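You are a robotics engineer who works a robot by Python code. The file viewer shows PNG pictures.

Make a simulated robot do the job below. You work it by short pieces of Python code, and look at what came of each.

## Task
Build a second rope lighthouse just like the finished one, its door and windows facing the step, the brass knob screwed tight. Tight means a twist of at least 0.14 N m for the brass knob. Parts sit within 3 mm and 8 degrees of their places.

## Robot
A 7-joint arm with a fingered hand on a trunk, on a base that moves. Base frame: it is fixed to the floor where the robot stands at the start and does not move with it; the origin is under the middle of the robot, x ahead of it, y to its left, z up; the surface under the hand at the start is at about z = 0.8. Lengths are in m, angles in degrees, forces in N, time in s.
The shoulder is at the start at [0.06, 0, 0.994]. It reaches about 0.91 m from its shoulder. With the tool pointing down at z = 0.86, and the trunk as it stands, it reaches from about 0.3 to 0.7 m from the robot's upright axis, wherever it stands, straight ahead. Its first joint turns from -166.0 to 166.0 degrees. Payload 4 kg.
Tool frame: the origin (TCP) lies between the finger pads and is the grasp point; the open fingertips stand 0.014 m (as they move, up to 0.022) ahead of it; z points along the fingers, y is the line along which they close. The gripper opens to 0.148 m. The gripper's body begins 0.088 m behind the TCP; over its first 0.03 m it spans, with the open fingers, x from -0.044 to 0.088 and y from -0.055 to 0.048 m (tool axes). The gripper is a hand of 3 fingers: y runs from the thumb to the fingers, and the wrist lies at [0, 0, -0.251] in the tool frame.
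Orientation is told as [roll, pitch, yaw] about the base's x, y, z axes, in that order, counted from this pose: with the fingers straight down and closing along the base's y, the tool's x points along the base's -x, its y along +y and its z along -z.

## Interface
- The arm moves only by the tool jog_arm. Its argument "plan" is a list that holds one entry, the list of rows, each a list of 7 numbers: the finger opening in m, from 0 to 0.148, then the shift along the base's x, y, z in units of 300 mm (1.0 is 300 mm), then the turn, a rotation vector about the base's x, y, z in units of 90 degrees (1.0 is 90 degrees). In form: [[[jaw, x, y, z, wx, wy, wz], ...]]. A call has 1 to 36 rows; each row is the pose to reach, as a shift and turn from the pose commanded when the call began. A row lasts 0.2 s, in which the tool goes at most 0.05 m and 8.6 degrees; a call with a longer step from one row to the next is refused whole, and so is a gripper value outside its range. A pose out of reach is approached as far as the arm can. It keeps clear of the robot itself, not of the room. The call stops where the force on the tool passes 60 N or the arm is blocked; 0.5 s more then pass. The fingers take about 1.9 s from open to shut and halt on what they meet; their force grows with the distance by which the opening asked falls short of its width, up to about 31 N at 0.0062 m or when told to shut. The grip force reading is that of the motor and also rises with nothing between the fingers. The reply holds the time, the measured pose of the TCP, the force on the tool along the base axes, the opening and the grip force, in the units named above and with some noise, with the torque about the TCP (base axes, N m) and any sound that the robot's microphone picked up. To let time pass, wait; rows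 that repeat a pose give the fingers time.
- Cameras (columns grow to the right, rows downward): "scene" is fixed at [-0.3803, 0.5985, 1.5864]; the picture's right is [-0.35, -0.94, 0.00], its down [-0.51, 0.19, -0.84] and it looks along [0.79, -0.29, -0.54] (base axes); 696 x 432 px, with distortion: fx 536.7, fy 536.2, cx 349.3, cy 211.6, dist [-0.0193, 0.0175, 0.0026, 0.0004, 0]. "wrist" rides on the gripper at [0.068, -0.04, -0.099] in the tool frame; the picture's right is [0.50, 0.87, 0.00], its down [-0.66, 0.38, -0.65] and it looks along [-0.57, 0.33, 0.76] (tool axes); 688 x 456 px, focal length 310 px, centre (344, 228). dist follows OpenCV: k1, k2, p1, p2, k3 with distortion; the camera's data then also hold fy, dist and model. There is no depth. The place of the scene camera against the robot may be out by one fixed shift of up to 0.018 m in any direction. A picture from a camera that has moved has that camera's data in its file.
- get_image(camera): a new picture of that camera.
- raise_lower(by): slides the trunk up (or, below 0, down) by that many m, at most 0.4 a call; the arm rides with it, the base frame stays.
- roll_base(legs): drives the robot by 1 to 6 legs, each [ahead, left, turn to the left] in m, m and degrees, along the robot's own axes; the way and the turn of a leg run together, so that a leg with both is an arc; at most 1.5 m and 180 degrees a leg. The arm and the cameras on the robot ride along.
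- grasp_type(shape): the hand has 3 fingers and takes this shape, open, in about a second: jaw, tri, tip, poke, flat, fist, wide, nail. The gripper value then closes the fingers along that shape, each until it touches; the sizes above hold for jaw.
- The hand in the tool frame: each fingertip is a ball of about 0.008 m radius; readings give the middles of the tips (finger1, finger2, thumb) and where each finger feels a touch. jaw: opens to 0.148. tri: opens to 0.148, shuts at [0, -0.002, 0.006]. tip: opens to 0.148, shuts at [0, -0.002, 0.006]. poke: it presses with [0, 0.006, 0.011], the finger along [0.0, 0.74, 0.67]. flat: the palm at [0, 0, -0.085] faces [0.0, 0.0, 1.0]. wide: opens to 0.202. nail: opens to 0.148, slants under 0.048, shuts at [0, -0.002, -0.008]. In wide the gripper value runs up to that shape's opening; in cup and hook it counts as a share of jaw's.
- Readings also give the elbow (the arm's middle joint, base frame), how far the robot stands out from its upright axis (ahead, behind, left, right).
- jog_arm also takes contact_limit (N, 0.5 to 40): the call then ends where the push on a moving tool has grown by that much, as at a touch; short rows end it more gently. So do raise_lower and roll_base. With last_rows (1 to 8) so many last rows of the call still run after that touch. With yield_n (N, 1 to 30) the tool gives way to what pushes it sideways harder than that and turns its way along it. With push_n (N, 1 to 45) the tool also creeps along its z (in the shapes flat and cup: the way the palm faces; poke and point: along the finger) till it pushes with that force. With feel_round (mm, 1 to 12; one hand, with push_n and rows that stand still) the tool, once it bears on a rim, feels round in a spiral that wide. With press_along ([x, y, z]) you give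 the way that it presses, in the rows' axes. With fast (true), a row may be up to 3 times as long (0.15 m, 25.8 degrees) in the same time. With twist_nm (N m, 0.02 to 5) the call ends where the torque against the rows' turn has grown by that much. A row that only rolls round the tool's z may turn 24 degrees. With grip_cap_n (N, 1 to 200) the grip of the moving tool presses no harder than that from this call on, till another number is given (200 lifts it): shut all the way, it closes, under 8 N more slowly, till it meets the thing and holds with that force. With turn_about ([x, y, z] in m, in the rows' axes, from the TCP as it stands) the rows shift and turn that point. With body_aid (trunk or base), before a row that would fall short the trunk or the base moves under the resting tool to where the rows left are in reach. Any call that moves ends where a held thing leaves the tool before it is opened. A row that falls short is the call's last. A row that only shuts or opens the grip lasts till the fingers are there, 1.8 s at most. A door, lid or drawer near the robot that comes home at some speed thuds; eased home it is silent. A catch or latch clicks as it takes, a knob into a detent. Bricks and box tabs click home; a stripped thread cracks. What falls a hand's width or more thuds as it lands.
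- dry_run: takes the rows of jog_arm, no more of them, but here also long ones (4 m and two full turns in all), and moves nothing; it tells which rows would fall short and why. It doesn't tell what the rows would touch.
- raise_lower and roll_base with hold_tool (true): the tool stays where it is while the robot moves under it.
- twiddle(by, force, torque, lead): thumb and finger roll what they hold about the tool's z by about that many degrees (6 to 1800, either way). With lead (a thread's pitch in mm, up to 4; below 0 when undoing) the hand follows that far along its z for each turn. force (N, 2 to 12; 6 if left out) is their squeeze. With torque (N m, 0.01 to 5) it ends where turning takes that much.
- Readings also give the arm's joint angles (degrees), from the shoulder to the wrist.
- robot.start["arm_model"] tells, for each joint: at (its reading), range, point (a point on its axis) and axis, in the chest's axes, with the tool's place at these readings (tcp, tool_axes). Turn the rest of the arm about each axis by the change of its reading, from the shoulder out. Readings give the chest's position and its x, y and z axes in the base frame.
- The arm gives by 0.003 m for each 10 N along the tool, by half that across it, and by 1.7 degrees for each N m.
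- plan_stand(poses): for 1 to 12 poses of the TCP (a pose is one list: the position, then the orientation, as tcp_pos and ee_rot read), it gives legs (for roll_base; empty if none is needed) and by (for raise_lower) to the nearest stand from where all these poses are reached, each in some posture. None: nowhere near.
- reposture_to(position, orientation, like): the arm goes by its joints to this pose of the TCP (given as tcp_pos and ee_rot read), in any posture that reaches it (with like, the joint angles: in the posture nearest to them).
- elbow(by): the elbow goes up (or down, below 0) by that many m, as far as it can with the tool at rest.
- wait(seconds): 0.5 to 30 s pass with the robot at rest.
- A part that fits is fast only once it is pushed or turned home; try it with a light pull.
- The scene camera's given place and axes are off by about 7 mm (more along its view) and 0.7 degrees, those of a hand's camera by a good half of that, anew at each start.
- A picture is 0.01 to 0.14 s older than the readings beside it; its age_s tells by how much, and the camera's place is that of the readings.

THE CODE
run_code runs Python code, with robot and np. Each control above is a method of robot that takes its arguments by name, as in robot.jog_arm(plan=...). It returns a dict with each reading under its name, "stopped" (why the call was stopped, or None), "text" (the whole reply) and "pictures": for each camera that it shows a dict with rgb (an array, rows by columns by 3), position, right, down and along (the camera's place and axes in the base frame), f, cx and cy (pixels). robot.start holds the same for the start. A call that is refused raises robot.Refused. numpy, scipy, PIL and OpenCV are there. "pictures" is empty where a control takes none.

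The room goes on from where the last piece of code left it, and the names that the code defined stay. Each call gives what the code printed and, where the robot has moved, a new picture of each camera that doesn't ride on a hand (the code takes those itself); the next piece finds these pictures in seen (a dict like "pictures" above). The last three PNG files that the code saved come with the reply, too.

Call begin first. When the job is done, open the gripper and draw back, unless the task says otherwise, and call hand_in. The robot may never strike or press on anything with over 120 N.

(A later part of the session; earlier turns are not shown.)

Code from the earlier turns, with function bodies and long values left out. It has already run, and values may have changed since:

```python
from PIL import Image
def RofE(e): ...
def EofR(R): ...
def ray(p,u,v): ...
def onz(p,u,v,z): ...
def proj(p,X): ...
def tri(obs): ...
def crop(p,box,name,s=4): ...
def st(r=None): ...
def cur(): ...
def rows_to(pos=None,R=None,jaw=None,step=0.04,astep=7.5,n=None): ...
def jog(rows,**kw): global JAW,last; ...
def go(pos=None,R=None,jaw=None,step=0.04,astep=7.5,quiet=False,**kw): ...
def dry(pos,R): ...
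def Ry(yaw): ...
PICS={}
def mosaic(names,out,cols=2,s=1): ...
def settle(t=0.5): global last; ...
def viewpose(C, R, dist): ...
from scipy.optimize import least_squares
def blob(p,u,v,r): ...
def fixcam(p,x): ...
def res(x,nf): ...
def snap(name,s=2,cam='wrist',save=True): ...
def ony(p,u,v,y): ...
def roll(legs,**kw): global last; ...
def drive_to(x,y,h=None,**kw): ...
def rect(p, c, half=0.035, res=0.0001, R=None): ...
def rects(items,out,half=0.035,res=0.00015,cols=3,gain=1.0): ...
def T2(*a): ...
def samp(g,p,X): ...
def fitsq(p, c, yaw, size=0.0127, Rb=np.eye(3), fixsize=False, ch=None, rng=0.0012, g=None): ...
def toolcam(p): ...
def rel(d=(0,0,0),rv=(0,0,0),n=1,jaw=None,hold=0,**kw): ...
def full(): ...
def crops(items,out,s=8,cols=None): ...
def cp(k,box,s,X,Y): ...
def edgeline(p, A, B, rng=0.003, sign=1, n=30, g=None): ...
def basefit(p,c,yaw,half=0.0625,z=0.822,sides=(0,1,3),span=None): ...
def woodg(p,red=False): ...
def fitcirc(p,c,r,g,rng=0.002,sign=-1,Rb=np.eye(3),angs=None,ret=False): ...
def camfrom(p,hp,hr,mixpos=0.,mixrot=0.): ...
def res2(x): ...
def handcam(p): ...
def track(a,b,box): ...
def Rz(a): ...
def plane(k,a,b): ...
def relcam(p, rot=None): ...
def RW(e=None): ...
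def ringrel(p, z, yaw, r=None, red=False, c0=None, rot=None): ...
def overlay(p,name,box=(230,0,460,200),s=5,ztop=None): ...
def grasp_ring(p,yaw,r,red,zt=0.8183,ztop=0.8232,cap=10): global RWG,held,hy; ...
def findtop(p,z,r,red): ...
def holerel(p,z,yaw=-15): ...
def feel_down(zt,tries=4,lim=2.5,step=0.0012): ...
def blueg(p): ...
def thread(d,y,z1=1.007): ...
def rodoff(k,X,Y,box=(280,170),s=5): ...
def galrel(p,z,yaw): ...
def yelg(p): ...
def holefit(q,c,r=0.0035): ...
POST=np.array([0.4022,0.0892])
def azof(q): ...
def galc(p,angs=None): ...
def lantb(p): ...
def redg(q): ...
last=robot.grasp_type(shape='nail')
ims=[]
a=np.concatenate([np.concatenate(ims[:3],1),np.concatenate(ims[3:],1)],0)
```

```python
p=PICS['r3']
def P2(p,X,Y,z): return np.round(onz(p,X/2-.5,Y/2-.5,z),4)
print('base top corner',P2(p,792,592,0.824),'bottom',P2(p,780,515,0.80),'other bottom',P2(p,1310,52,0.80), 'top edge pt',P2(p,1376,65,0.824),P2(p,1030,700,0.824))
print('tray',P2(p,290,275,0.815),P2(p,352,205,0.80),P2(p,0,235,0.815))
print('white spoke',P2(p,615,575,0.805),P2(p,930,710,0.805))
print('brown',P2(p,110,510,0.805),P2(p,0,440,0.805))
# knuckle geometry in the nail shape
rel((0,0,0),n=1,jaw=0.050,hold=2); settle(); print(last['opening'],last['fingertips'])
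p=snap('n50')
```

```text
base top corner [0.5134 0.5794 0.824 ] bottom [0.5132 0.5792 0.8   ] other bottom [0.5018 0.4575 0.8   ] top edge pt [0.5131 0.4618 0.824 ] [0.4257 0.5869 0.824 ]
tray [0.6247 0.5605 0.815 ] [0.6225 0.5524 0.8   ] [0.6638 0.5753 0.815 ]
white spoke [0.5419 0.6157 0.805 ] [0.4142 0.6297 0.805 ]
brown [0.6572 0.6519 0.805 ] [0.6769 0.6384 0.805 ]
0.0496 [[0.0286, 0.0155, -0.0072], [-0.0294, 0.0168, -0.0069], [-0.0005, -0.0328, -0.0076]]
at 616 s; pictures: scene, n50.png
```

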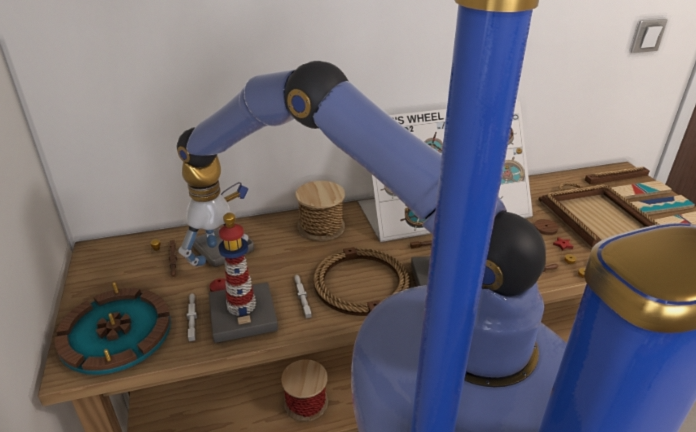

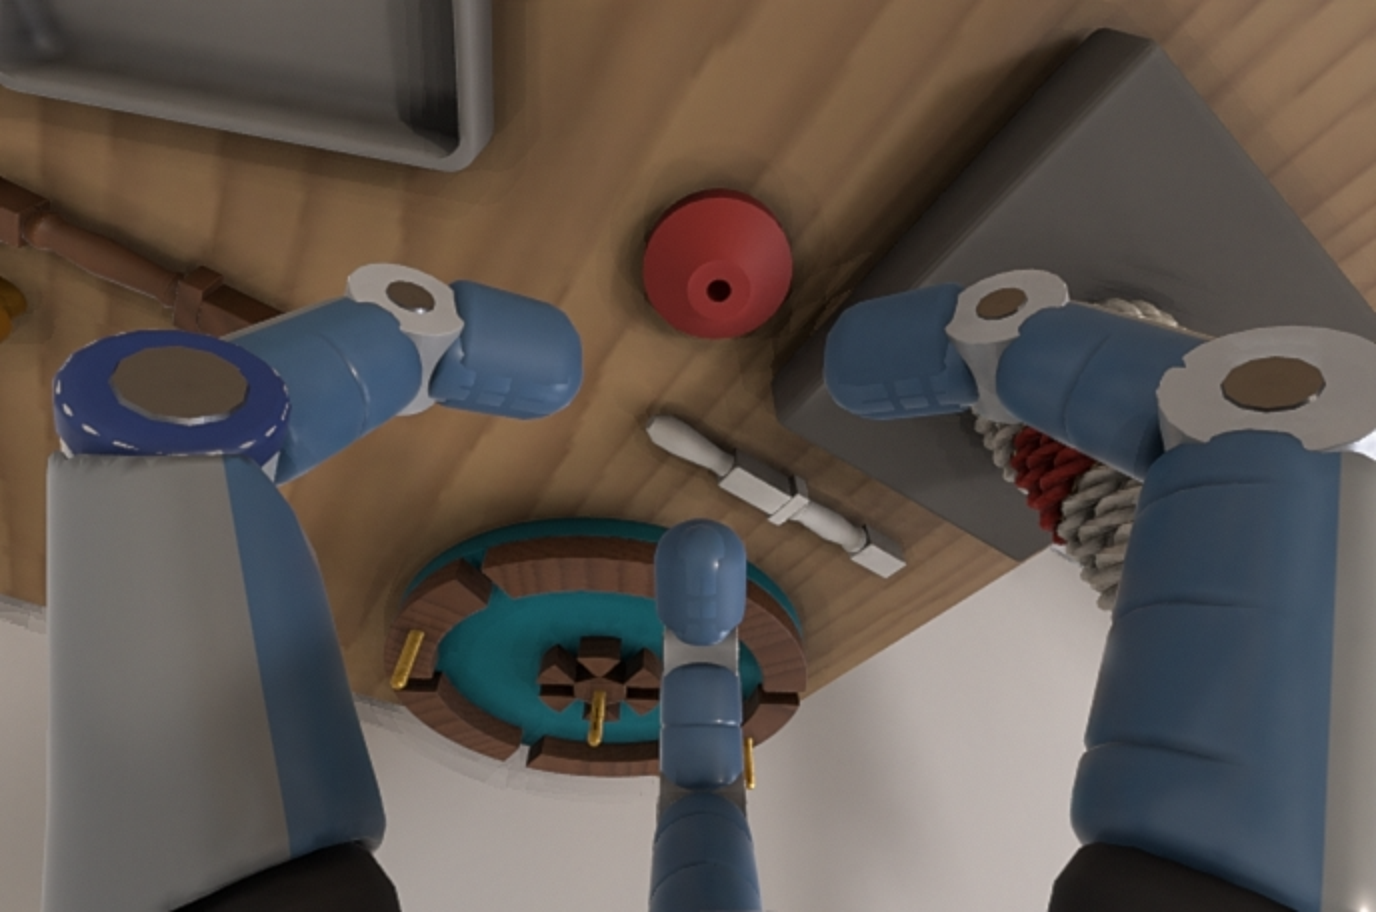

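```python
def onplane(q,X,Y,n,d):
    o,v=ray(q,X/2-.5,Y/2-.5); return o+v*(d-o@n)/(v@n)
for k,pins in (('n50',[(0,(410,297)),(0,(178,383)),(240,(1001,303)),(240,(1272,383))]),('r1',[(0,(479,324)),(0,(249,386)),(240,(967,294)),(240,(1153,392))])):
    q=relcam(PICS[k])
    for a,(X,Y) in pins:
        e=np.array([np.cos(np.radians(a)),np.sin(np.radians(a)),0]); n=np.cross([0,0,1],e); n*=np.sign(n@q['position'])
        P=onplane(q,X,Y,n,0.009); print(k,a,round(P@e,4),round(P[2],4))
p=PICS['n50']; print(P2(p,718,290,0.818),P2(p,1103,30,0.8),P2(p,1150,40,0.824),P2(p,778,428,0.824),P2(p,465,168,0.815),P2(p,492,0,0.8))
```

```text
n50 0 0.0541 0.012
n50 0 0.0667 0.0432
n50 240 0.0539 0.0149
n50 240 0.068 0.0454
r1 0 0.0442 0.011
r1 0 0.0617 0.0402
r1 240 0.051 0.0097
r1 240 0.0595 0.0416
[0.5514 0.5539 0.818 ] [0.5006 0.4575 0.8   ] [0.5034 0.458  0.824 ] [0.5115 0.5825 0.824 ] [0.6229 0.5585 0.815 ] [0.6305 0.5249 0.8   ]
at 616 s; pictures: none, as the robot has not moved
```

```python
JAW=0.053
go((0.5515,0.5545,0.850),Ry(93),jaw=0.053,step=0.01)
go((0.5515,0.5545,0.825),Ry(93),step=0.005,contact_limit=3); settle(); st(); print(last['fingertips'])
p=snap('r5'); q=relcam(p); T=np.array(p['state']['tcp_pos']); az=azof(q)
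c,r,e=holefit(q,np.array([0.5515,0.5545,0.818])-T); print(c,r,e)
```

```text
t 617.2 pos [0.5515, 0.5556, 0.8501] rot [0.0, 0.1, 93.0] F [0.0, -0.3, 0.2] T [-0.03, 0.0, 0.0] open 0.0522 gf 0.0 stop None
t 618.9 pos [0.5512, 0.5554, 0.8249] rot [-0.1, 0.1, 93.0] F [0.2, -0.9, 0.6] T [-0.03, 0.0, 0.01] open 0.0522 gf 0.1 stop None
t 619.4 pos [0.5512, 0.5554, 0.8244] rot [-0.1, 0.1, 93.0] F [0.9, 0.7, -0.2] T [-0.01, 0.02, -0.03] open 0.0522 gf 0.0 stop None
[[0.0303, 0.0166, -0.0052], [-0.0305, 0.0186, -0.0049], [-0.0004, -0.0342, -0.0046]]
[ 0.0004261  -0.00085096 -0.0064    ] 0.003362169775160483 2.332719613959928e-05
at 619 s; pictures: scene, r5.png
```

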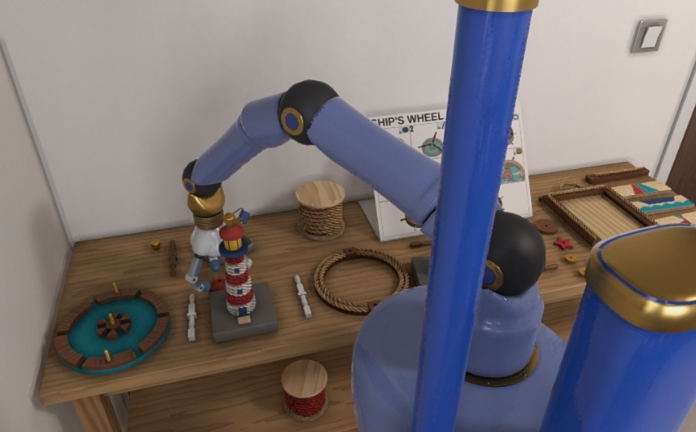

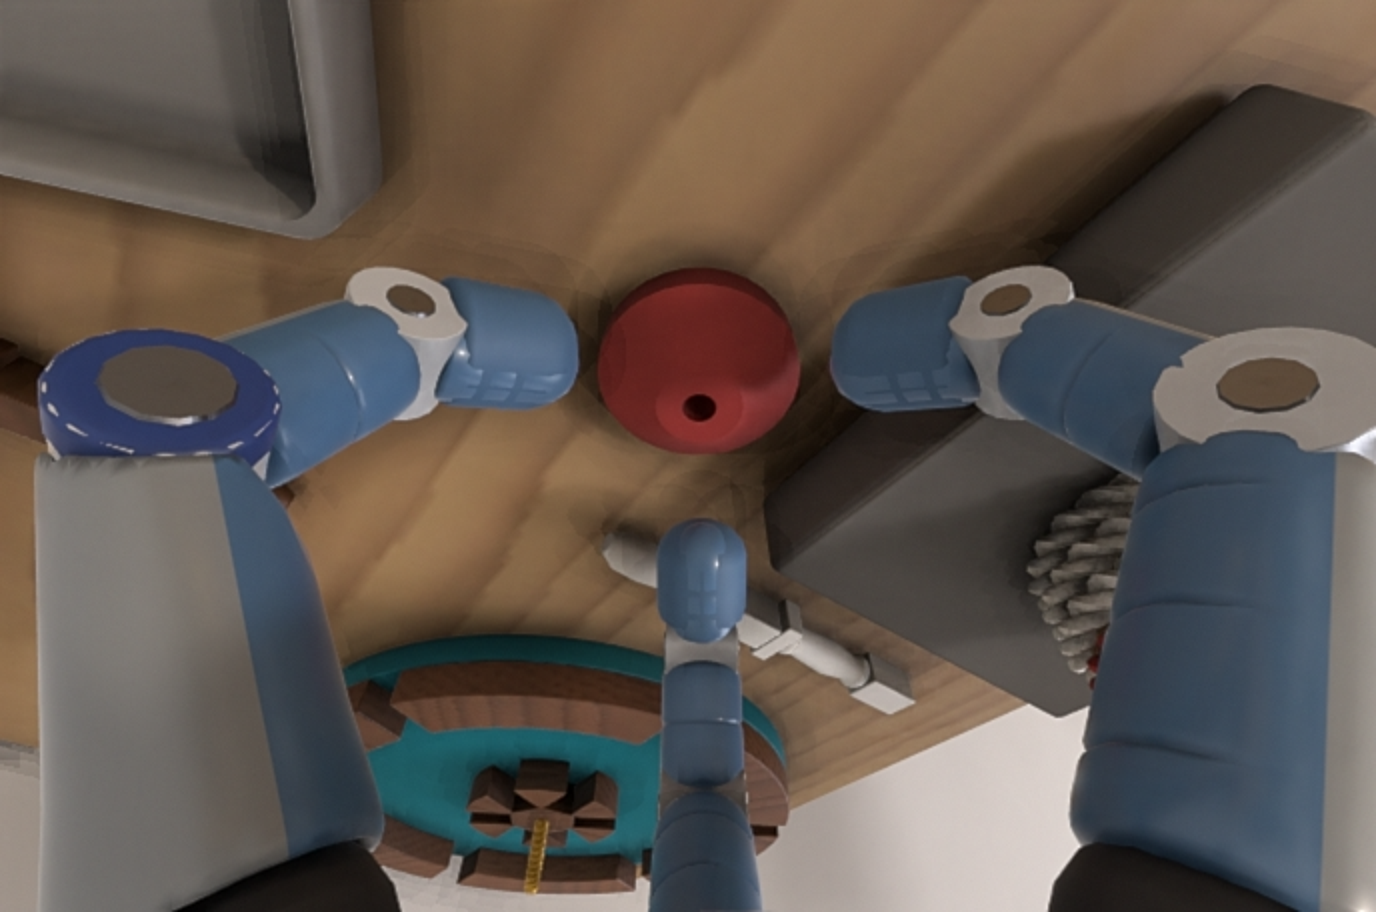

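```python
rel((0.0004,-0.0007,0),n=1,jaw=0.049,hold=1)
rel((0,0,-0.027),n=20,contact_limit=2.0); print(last['stopped']); settle(); st(); print(last['mean force'],last['fingertips'],last.get('touch'))
p=snap('r6')
```

```text
stopped in row 20: the force on the tool changed by as much as was asked; the commanded pose now lies on the row's line, as far along as the tool got
t 625.3 pos [0.5511, 0.5538, 0.8012] rot [-0.1, 0.1, 93.0] F [0.5, -0.7, 0.7] T [0.0, 0.02, 0.01] open 0.0493 gf 0.1 stop None
[0.28, -0.24, 0.5] [[0.0283, 0.0169, -0.0083], [-0.0281, 0.0164, -0.008], [-0.0002, -0.032, -0.0079]] [[0.023, 0.0164, 0.0013], [-0.0235, 0.0181, 0.0017], None]
at 625 s; pictures: scene, r6.png
```

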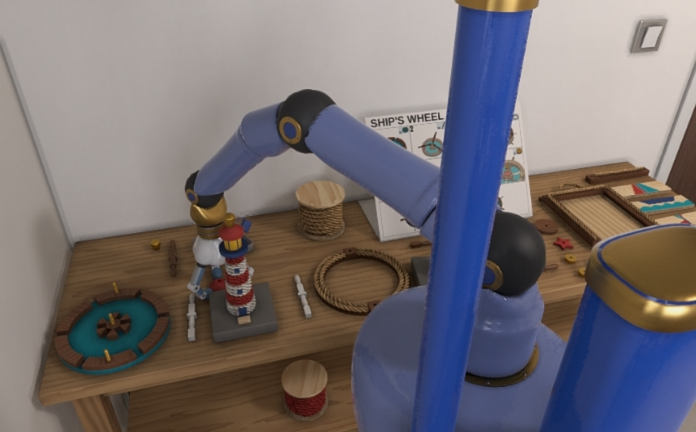

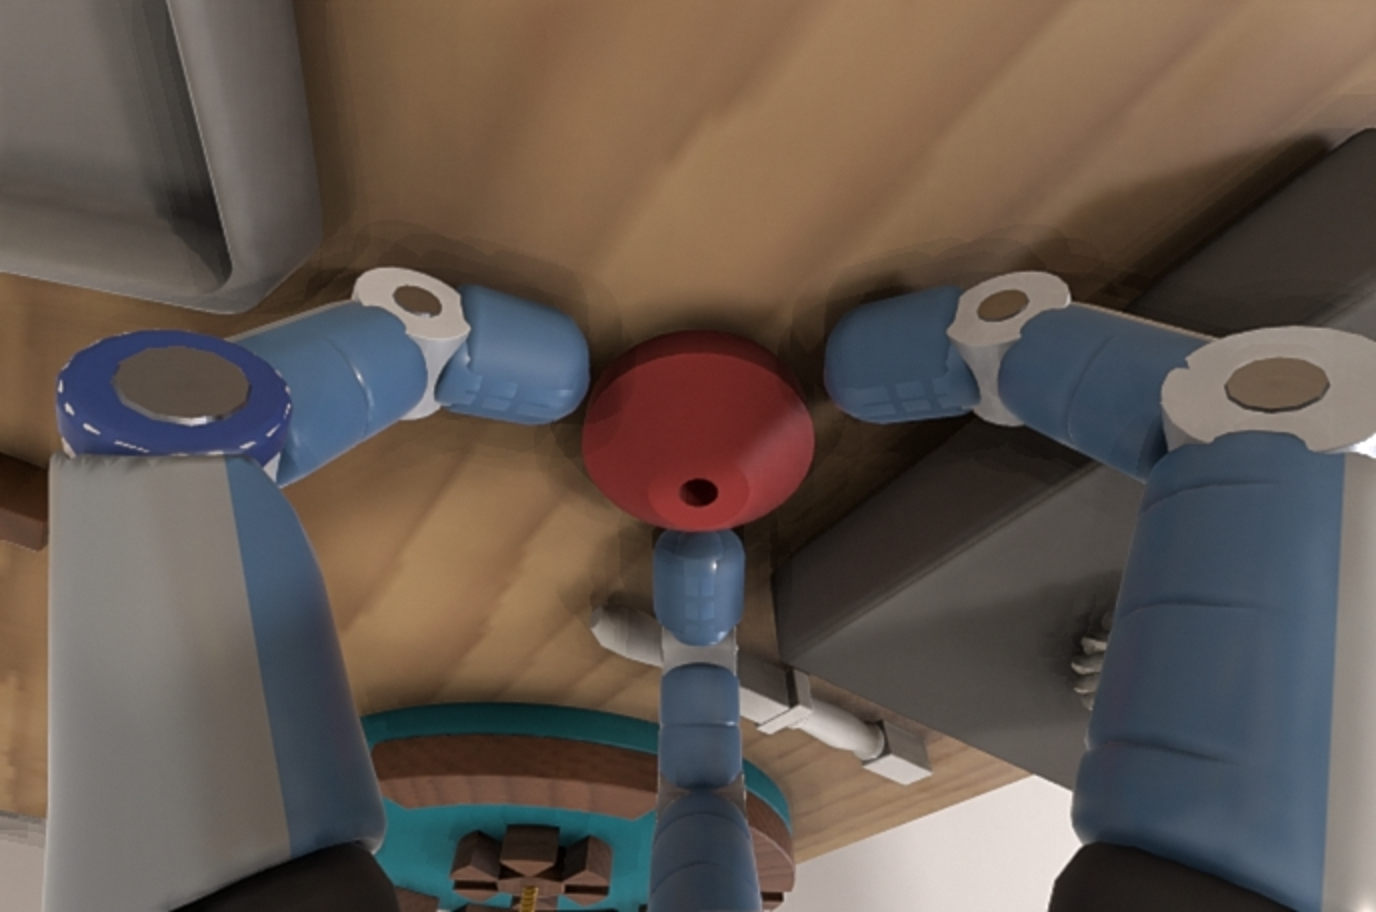

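```python
rel((0,0,0),n=1,jaw=0.049,hold=3,push_n=3); st()
rel((0,0,0),n=1,jaw=0.0,hold=6,push_n=3,grip_cap_n=5); st(); print(last['fingertips'],last.get('touch'))
snap('r7',save=False)
rel((0,0,0.008),n=2,hold=1); settle(1.5); st(); print(last['fingertips'],last.get('touch'))
p=snap('r8',save=False)
def side(ks,box=(270,140,440,300),s=4,name='c.png'):
    a=np.concatenate([PICS[k]['rgb'][box[1]:box[3],box[0]:box[2]] for k in ks],1)
    Image.fromarray(a).resize((a.shape[1]*s,a.shape[0]*s),Image.BICUBIC).save(name)
side(('r7','r8'))
```

```text
t 626.6 pos [0.5511, 0.554, 0.8014] rot [0.0, 0.1, 92.8] F [-0.2, 0.1, 3.6] T [-0.01, 0.05, 0.02] open 0.0496 gf 0.1 stop None
t 628.3 pos [0.5521, 0.554, 0.7994] rot [-0.2, 0.1, 92.9] F [0.3, 0.1, 2.8] T [0.01, 0.01, -0.05] open 0.0381 gf 4.9 stop None
[[0.0229, 0.0138, -0.007], [-0.0232, 0.0129, -0.0091], [0.0, -0.0271, -0.008]] [[0.0176, 0.0114, -0.0066], [-0.0176, 0.0114, -0.0069], [0.002, -0.0214, -0.007]]
t 630.6 pos [0.5516, 0.554, 0.8066] rot [-0.2, 0.1, 92.9] F [-0.2, -1.1, -0.4] T [-0.02, -0.01, 0.01] open 0.0381 gf 5.2 stop None
[[0.0229, 0.0138, -0.007], [-0.0223, 0.0143, -0.0093], [0.0004, -0.0253, -0.0085]] [[0.0176, 0.0111, -0.0072], [-0.0168, 0.0112, -0.0079], [0.0018, -0.0214, -0.0084]]
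at 631 s; pictures: scene, c.png
```

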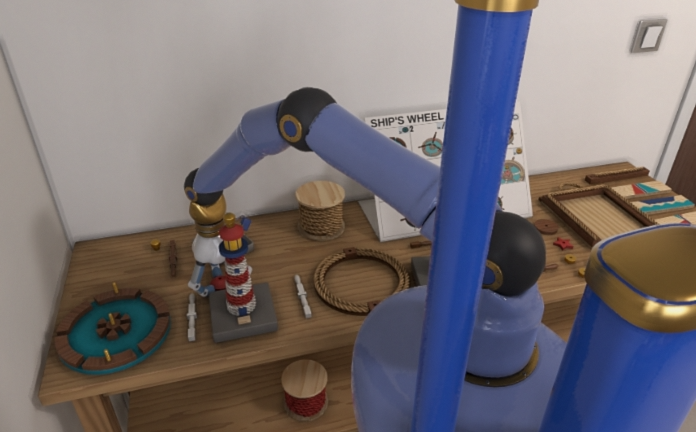

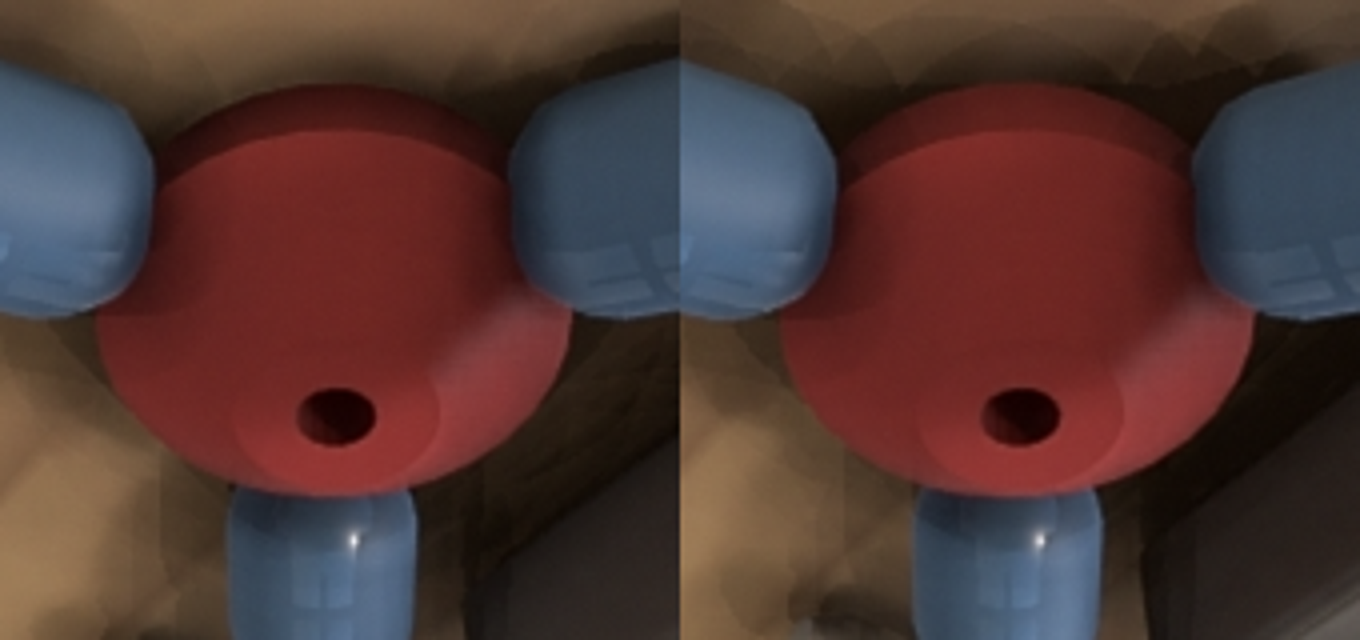

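```python
settle(5); st(); print(last['fingertips'],last.get('touch'))
p=snap('r9',save=False)
for k in ('r7','r8','r9'):
    q=relcam(PICS[k],Ry(93)); print(k,holefit(q,np.array([0,0,0.0185])+np.array([-0.001,0,0])))
rel((0,0,0.032),n=4); rel((0.02,-0.004,0.03),n=4,hold=1); st()
p=snap('r10',save=False); side(('r9','r10'))
q=relcam(PICS['r10'],Ry(93)); print(holefit(q,np.array([-0.001,0,0.0185])))
```

```text
t 635.6 pos [0.5516, 0.554, 0.8065] rot [-0.2, 0.1, 92.9] F [-0.2, 0.6, 0.3] T [0.02, 0.04, 0.05] open 0.0381 gf 4.7 stop None
[[0.0237, 0.0148, -0.0098], [-0.023, 0.0136, -0.0085], [0.0004, -0.0253, -0.0085]] [[0.0179, 0.0122, -0.0094], [-0.0184, 0.0119, -0.0081], [0.0022, -0.0196, -0.0085]]
r7 (array([-0.00163554, -0.00059635,  0.0185    ]), np.float64(0.002957210225690737), 0.00019114360733693927)
r8 (array([-0.00119881, -0.00092343,  0.0185    ]), np.float64(0.0038391492910181094), 0.00040406089930797805)
r9 (array([-0.00162027,  0.00071217,  0.0185    ]), np.float64(0.0026802715879716624), 0.0001642205506423923)
t 638.0 pos [0.5725, 0.5501, 0.8675] rot [-0.1, 0.1, 92.9] F [0.5, 0.2, 0.1] T [-0.02, 0.05, 0.01] open 0.0383 gf 5.0 stop None
(array([-0.00105038,  0.00042216,  0.0185    ]), np.float64(0.0045175543862795275), 0.00026708862941505124)
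at 638 s; pictures: scene, c.png
```

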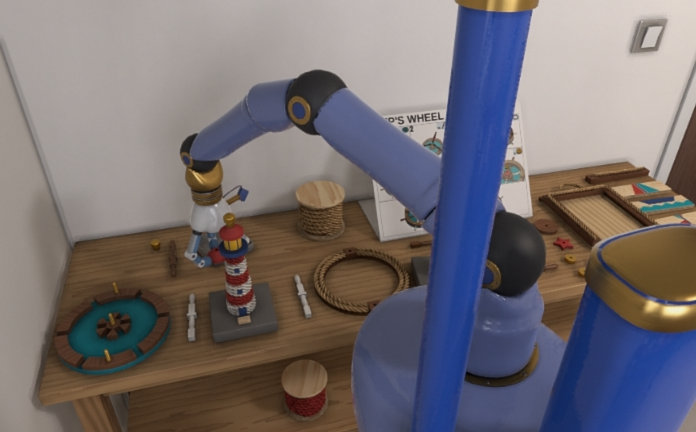

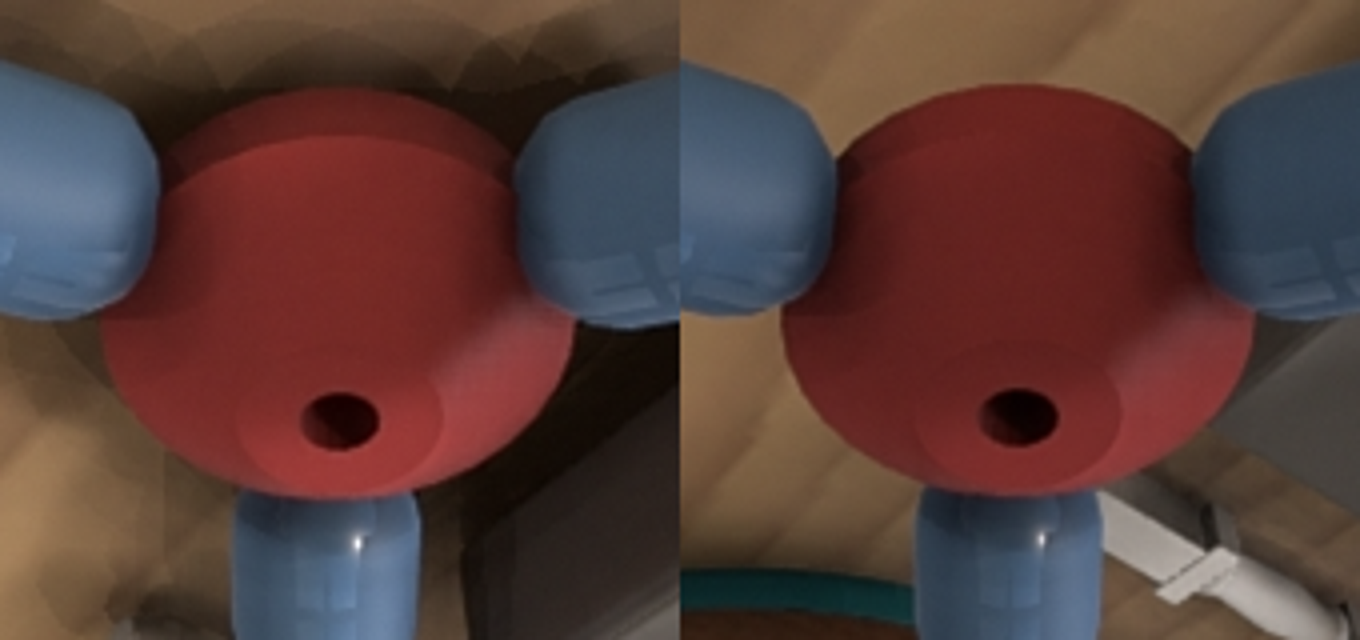

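```python
go((0.59,0.54,0.94),Ry(93),step=0.025)
go((0.60,0.50,1.12),Ry(90),step=0.03)
go((0.50,0.28,1.13),Ry(35),step=0.03,astep=6)
go((*POST,1.10),Ry(-18),step=0.03,astep=6); settle(); st(); print(last['joint angles'],last.get('touch'))
p=snap('r11')
```

```text
t 639.3 pos [0.5898, 0.541, 0.939] rot [-0.3, 0.0, 93.4] F [-0.1, 0.7, 0.2] T [-0.01, 0.03, 0.0] open 0.0383 gf 5.2 stop None
t 641.1 pos [0.6008, 0.4991, 1.1218] rot [0.4, 0.0, 89.9] F [-0.6, -0.2, -0.5] T [-0.01, -0.03, -0.03] open 0.0383 gf 4.9 stop None
t 643.5 pos [0.4983, 0.2782, 1.1313] rot [-0.4, 0.0, 34.9] F [0.1, 0.1, -0.3] T [-0.03, 0.01, 0.0] open 0.0383 gf 5.2 stop None
t 645.6 pos [0.4016, 0.0909, 1.0994] rot [0.1, 0.0, -18.2] F [-0.5, -0.4, -0.1] T [-0.02, -0.04, 0.0] open 0.0377 gf 4.3 stop None
t 646.1 pos [0.4015, 0.0911, 1.0994] rot [0.0, 0.1, -18.1] F [-0.3, 0.1, 0.5] T [0.0, -0.05, -0.01] open 0.0377 gf 5.0 stop None
[-1.3, 2.2, -23.6, 118.8, 1.1, 59.2, -94.5] [[0.0182, 0.0108, -0.0089], [-0.0169, 0.0123, -0.0085], [0.0021, -0.0205, -0.0077]]
at 646 s; pictures: scene, r11.png
```

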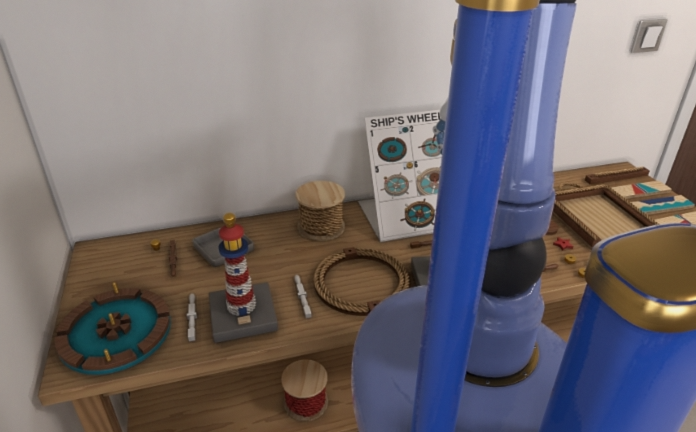

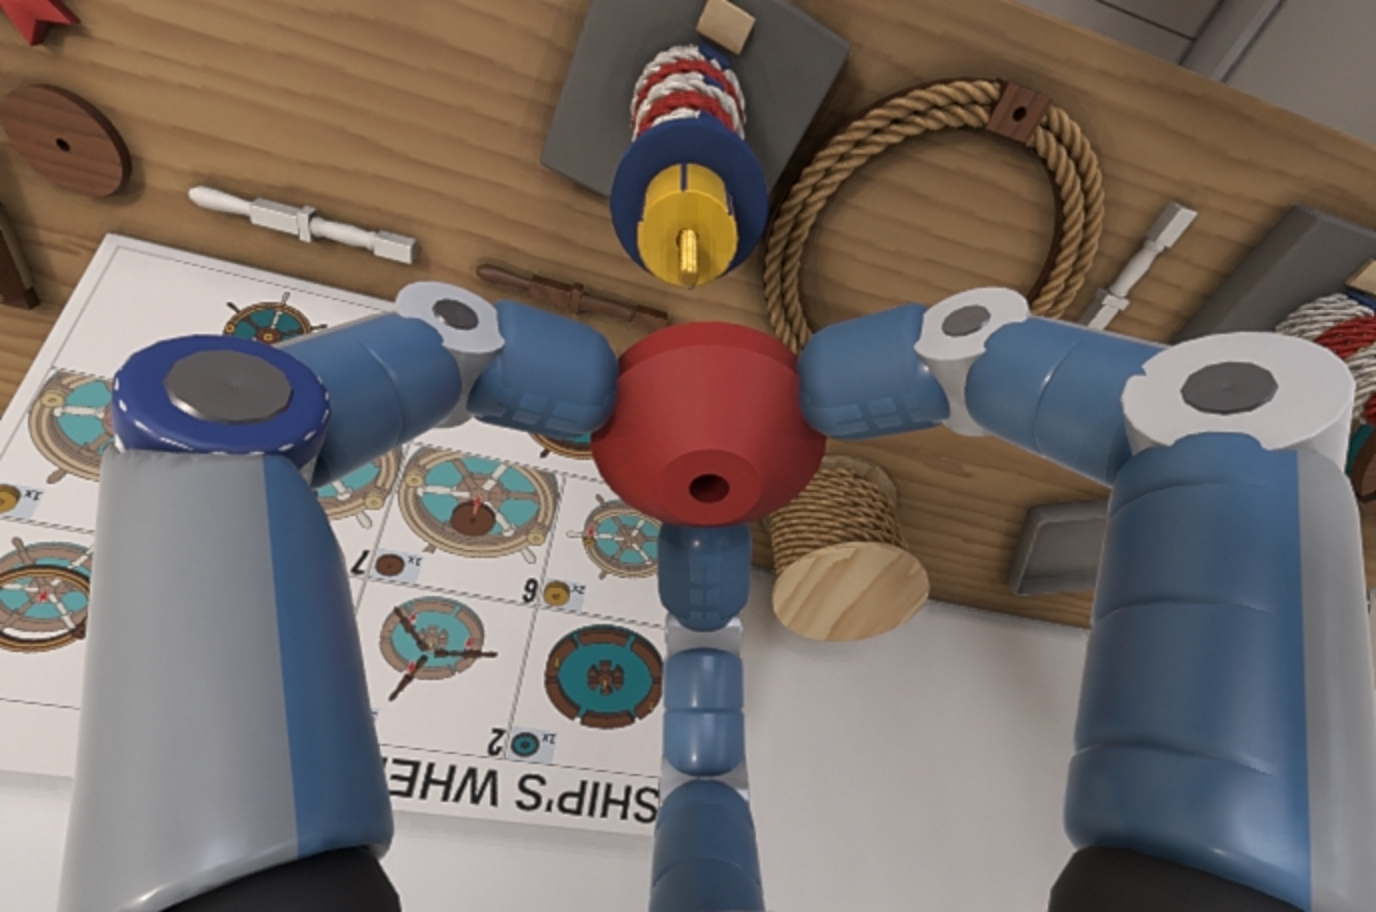

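```python
go((*POST,1.078),Ry(-18),step=0.01); settle(); st()
p=snap('r12',save=False); q=relcam(p); az=azof(q)
print('hole',onz(q,708/2-.5,487/2-.5,0.0185))
c,r,e=holefit(q,onz(q,708/2-.5,487/2-.5,0.0185),0.0034); print(c,r,e)
print('rim bottom',fitcirc(q,np.array([c[0],c[1],0.0006]),0.022,redg(q),rng=0.002,angs=np.arange(az+140,az+222,3)))
print('gal',galc(p), np.array([*POST,0])-p['state']['tcp_pos'])
crop(p,(280,100,430,280),'c.png',6)
```

```text
t 647.1 pos [0.4023, 0.0886, 1.0769] rot [0.0, 0.1, -18.1] F [0.6, 0.8, -0.1] T [0.03, 0.01, -0.01] open 0.0377 gf 5.3 stop None
t 647.6 pos [0.402, 0.0887, 1.077] rot [0.0, 0.1, -18.1] F [-0.3, -0.3, -0.1] T [0.02, 0.0, 0.03] open 0.0377 gf 5.0 stop None
hole [-0.00272495  0.00058999  0.0185    ]
[-0.00231787  0.00093235  0.0185    ] 0.003416412195131831 1.807682641333516e-05
rim bottom (array([-0.00286489,  0.00084699,  0.0006    ]), np.float64(0.021692806249138327), 5.8668302320867804e-05)
gal (array([-0.00106219,  0.0011887 , -0.1005    ]), np.float64(0.026982293367519117), 0.00012430427407419386) [ 2.000e-04  5.000e-04 -1.077e+00]
at 648 s; pictures: scene, c.png
```

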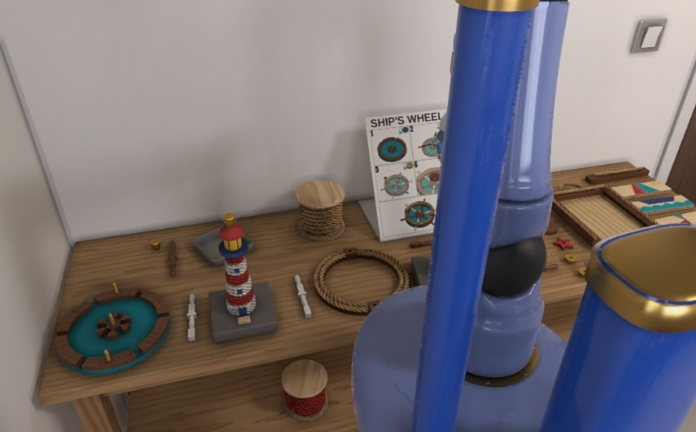

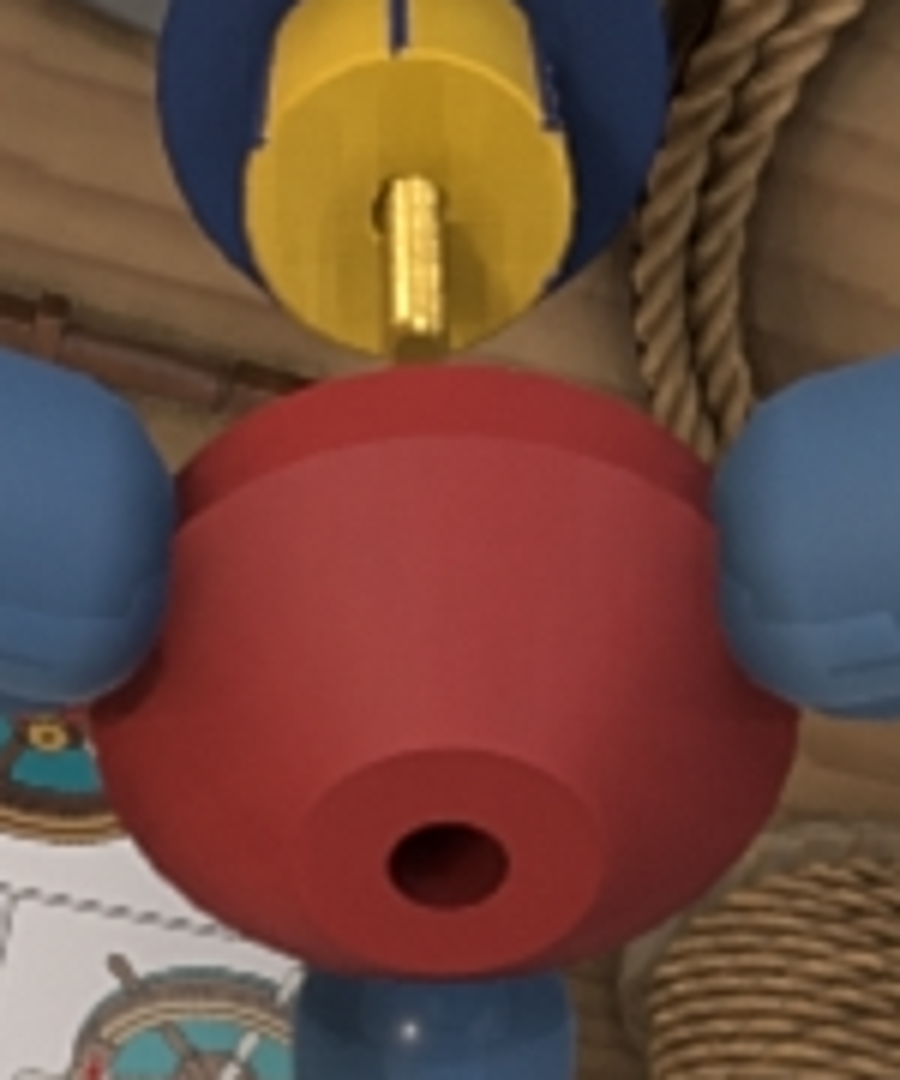

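```python
def tri_rays(L):
    A=np.zeros((3,3));b=np.zeros(3)
    for o,d in L:
        d=d/np.linalg.norm(d); M=np.eye(3)-np.outer(d,d); A+=M; b+=M@o
    return np.linalg.solve(A,b)
for grp in ([('r0',709,320),('r1',698,381),('r2',702,439)],[('n50',718,290),('r5',699,407),('r6',699,492)]):
    L=[]
    for k,X,Y in grp:
        q=relcam(PICS[k]); T=np.array(PICS[k]['state']['tcp_pos']); s=onz(q,X/2-.5,Y/2-.5,0.818-T[2])
        c,r,e=holefit(q,s,0.0034); print(k,np.round(c+T,4),round(r,5),e); L.append((q['position']+T,c-q['position']))
    print(tri_rays(L))
crop(PICS['r11'],(320,100,370,160),'c.png',14)
print(rodoff('r12',419,347,(280,100),6))
q=relcam(PICS['r12']); T=np.array(PICS['r12']['state']['tcp_pos']); az=azof(q)
print('lantern top',fitcirc(q,np.array([*POST,1.003])-T,0.017,yelg(q),rng=0.003,angs=np.r_[np.arange(az+25,az+90,4),np.arange(az-90,az-25,4)]))
```

```text
r0 [0.5524 0.5562 0.818 ] 0.00335 2.94539565588061e-05
r1 [0.552  0.5561 0.818 ] 0.00337 3.011081929612068e-05
r2 [0.5522 0.5563 0.818 ] 0.00337 3.211323294533606e-05
[0.55234237 0.55592528 0.81844071]
n50 [0.5517 0.5533 0.818 ] 0.00332 3.0659680060889186e-05
r5 [0.5516 0.5545 0.818 ] 0.00336 2.332719613941332e-05
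r6 [0.5511 0.5545 0.818 ] 0.00339 2.9023954292998813e-05
[0.55263995 0.55244681 0.82080066]
[-0.00142727  0.00054106 -0.045     ]
lantern top (array([-0.00093156,  0.00027302, -0.074     ]), np.float64(0.0162974219220889), 0.00016676601419292922)
at 648 s; pictures: c.png
```

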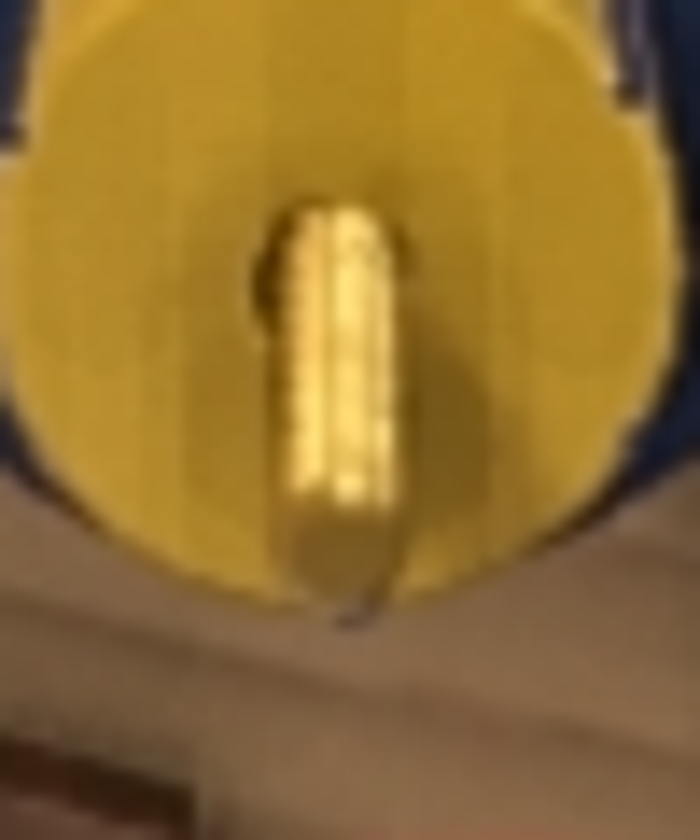

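```python
def rimfit(k,c0,z):
    q=relcam(PICS[k]); az=azof(q); c0=np.array([c0[0],c0[1],z])
    _,_,pb=fitcirc(q,c0,0.022,redg(q),rng=0.002,angs=np.r_[np.arange(az+25,az+85,3),np.arange(az-85,az-25,3)],ret=True)
    P=np.array([onz(q,u,v,z) for u,v in pb])[:,:2]
    x=least_squares(lambda x:np.linalg.norm(P-x[:2],axis=1)-x[2],[c0[0],c0[1],0.022],loss='cauchy',f_scale=2e-4,x_scale=1e-3); return np.round(x.x,5),np.median(abs(x.fun)),pb
for k,z in (('r2',0.8075-0.8147),('r5',0.8075-0.8244),('r6',0.8075-0.8012)): print(k,z,rimfit(k,(0,0),z)[:2])
for k in ('r10','r11','r12'):
    for z in (0.006,0.008): print(k,z,rimfit(k,(-0.001,0.0),z)[:2])
print(rodoff('r11',340,560,(320,100),14)+PICS['r11']['state']['tcp_pos'], rodoff('r12',419,357,(280,100),6), rodoff('r12',419,357,(280,100),6)+PICS['r12']['state']['tcp_pos'])
im=Image.fromarray(PICS['r12']['rgb']).crop((280,100,430,280)).resize((900,1080),Image.BICUBIC)
from PIL import ImageDraw
d=ImageDraw.Draw(im)
for u,v in rimfit('r12',(-0.001,0),0.008)[2]:
    X,Y=(u+.5-280)*6,(v+.5-100)*6; d.ellipse((X-2,Y-2,X+2,Y+2),fill=(0,255,0))
im.save('c.png')
```

```text
r2 -0.007199999999999984 (array([-3.000e-05, -1.360e-03,  2.213e-02]), np.float64(8.297614604913135e-05))
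r5 -0.016900000000000026 (array([ 0.00057, -0.00186,  0.02234]), np.float64(8.981200858712048e-05))
r6 0.006299999999999972 (array([-0.00019,  0.0002 ,  0.02205]), np.float64(0.00013574956102934722))
r10 0.006 (array([-0.00113, -0.0019 ,  0.02229]), np.float64(4.5453836616238946e-05))
r10 0.008 (array([-0.00015, -0.00325,  0.02179]), np.float64(4.794821369395047e-05))
r11 0.006 (array([-0.00096,  0.00159,  0.02179]), np.float64(7.023654719391995e-05))
r11 0.008 (array([-0.00258,  0.00116,  0.0213 ]), np.float64(6.810931575829647e-05))
r12 0.006 (array([-0.00145,  0.0015 ,  0.02202]), np.float64(0.00010104538038376368))
r12 0.008 (array([-0.00306,  0.00107,  0.02153]), np.float64(9.67872677161627e-05))
[0.40149154 0.08918818 1.032     ] [-0.00052604  0.0007385  -0.045     ] [0.40147396 0.0894385  1.032     ]
at 648 s; pictures: c.png
```

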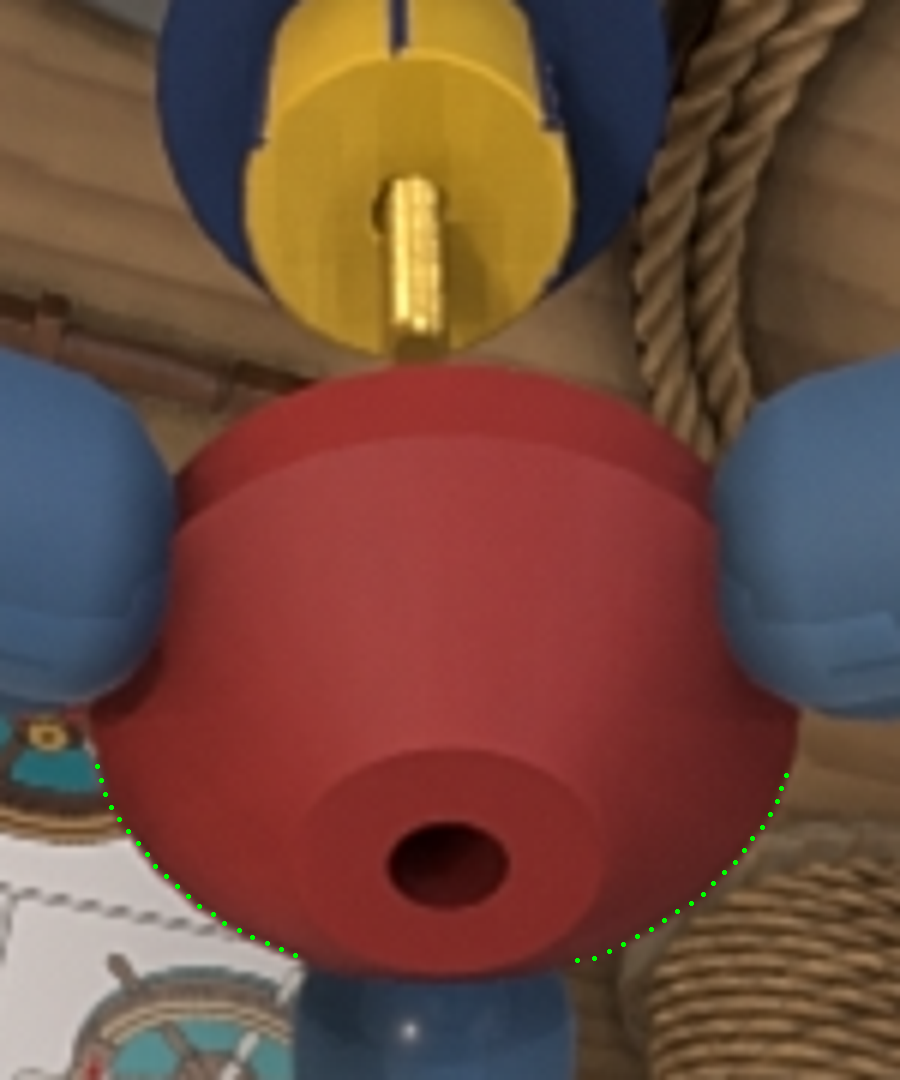

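```python
G0=galc(PICS['r12'])[0][:2]; R0off=rodoff('r12',419,357,(280,100),6)[:2]; HO=np.array([-0.0012,0.0012])
rel((0.0007,-0.0005,1.040-last['tcp_pos'][2]),n=6,hold=1); settle(); st()
p=snap('r13',save=False); g=galc(p,angs=np.r_[np.arange(80,150,4),np.arange(-150,-80,4)]); print(g)
g0=galc(PICS['r12'],angs=np.r_[np.arange(80,120,4),np.arange(-120,-80,4)]); print(g0,G0)
print('rod est',g[0][:2]-G0+R0off,'hole',HO)
crop(p,(260,90,450,280),'c.png',5)
```

```text
t 649.7 pos [0.4031, 0.0876, 1.0401] rot [0.0, 0.1, -18.1] F [0.1, -0.2, 0.2] T [0.01, 0.01, 0.0] open 0.0377 gf 4.3 stop None
(array([-0.00388038,  0.00056467, -0.0636    ]), np.float64(0.026624629558393797), 0.00021621800401180479)
(array([-0.00173779,  0.00119977, -0.1005    ]), np.float64(0.027113409907726035), 0.00011035968438512933) [-0.00106219  0.0011887 ]
rod est [-0.00334424  0.00011446] hole [-0.0012  0.0012]
at 650 s; pictures: scene, c.png
```

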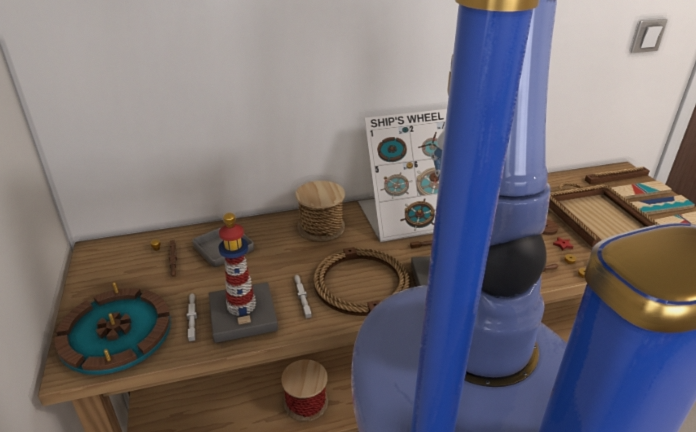

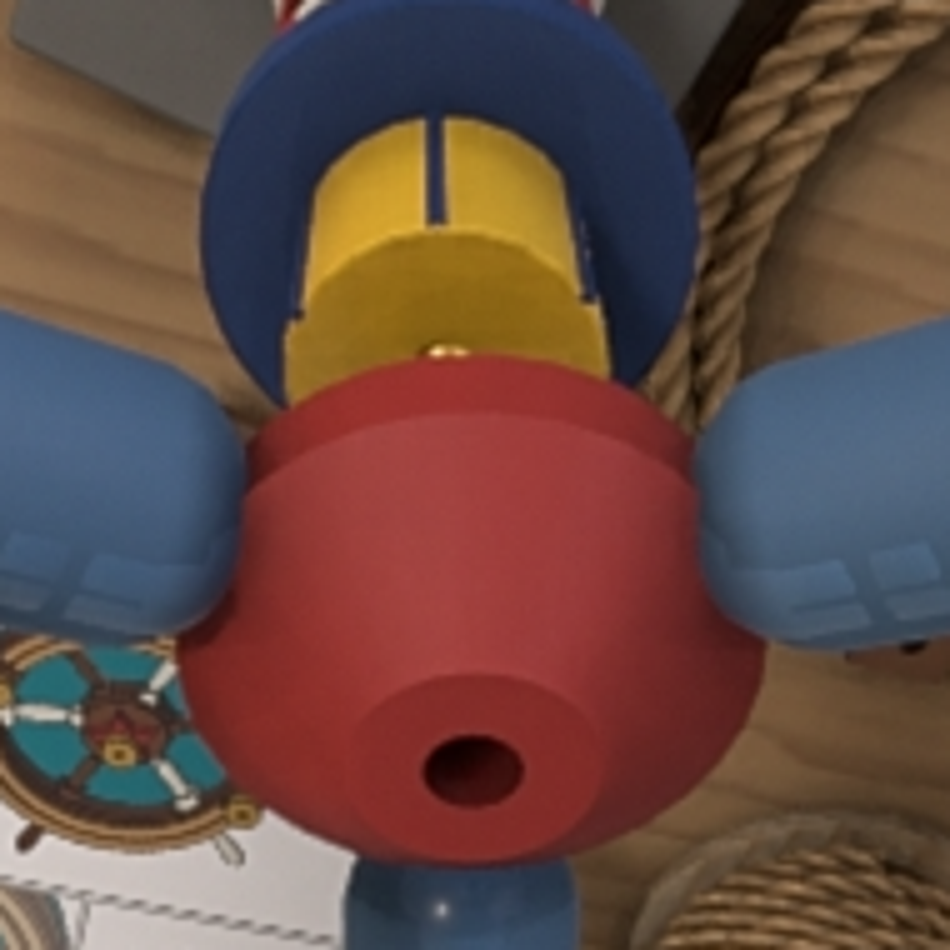

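```python
for k in ('r11','r12','r13'):
    pp=PICS[k]; q=relcam(pp); T=np.array(pp['state']['tcp_pos']); az=azof(q)
    g=galc(pp,angs=np.r_[np.arange(60,115,3),np.arange(-115,-60,3)])
    gg=q['rgb'].astype(float)[...,0]
    l=fitcirc(q,np.array([0.4012,0.0892,1.003])-T,0.0163,gg,rng=0.002,sign=1,angs=np.r_[np.arange(az+130,az+170,3),np.arange(az+192,az+232,3)])
    l2=fitcirc(q,np.array([0.4012,0.0892,1.003])-T,0.0163,yelg(q),rng=0.002,angs=np.r_[np.arange(az+80,az+108,2),np.arange(az-108,az-80,2)])
    print(k,T,np.round(g[0][:2],5),round(g[1],5),'|',np.round(l[0][:2],5),round(l[1],5),np.round(l[0][:2]+(l[1]-0.0163)*np.array([np.cos(np.radians(az+180)),np.sin(np.radians(az+180))]),5),'|',np.round(l2[0][:2],5),round(l2[1],5))
```

```text
r11 [0.4015 0.0911 1.0994] [-0.00076 -0.00099] 0.02736 | [ 0.00048 -0.0022 ] 0.01477 [ 0.00198 -0.00189] | [ 9.00e-05 -2.02e-03] 0.01637
r12 [0.402  0.0887 1.077 ] [-0.00141  0.00123] 0.02712 | [-0.00022  0.00018] 0.01461 [0.00143 0.00053] | [-0.00055  0.00035] 0.01627
r13 [0.4031 0.0876 1.0401] [-0.00218  0.00083] 0.02686 | [-1.07e-03 -3.00e-05] 0.01509 [0.00011 0.00022] | [-2.12e-03  7.00e-05] 0.01594
at 650 s; pictures: none, as the robot has not moved
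```

```python
rel((-0.0004,-0.0006,-0.003),n=2,hold=1); st()
rel((0,0,1.024-last['tcp_pos'][2]),n=13,contact_limit=1.5); print(last['stopped']); settle(); st(); print(last['mean force'],last.get('touch'))
p=snap('r14',save=False); side(('r13','r14'),box=(270,90,440,280))
```

```text
t 650.4 pos [0.4021, 0.0869, 1.0366] rot [0.0, 0.1, -18.1] F [0.0, -0.4, -0.2] T [-0.02, 0.01, -0.02] open 0.0377 gf 5.0 stop None
None
t 653.9 pos [0.4043, 0.0878, 1.0238] rot [0.0, 0.1, -18.1] F [1.0, -0.3, -0.8] T [0.01, -0.02, -0.03] open 0.0377 gf 5.1 stop None
[-0.13, -0.02, -0.05] [[0.0186, 0.0112, -0.0096], [-0.0168, 0.0118, -0.0089], [0.0017, -0.0215, -0.0092]]
at 654 s; pictures: scene, c.png
```

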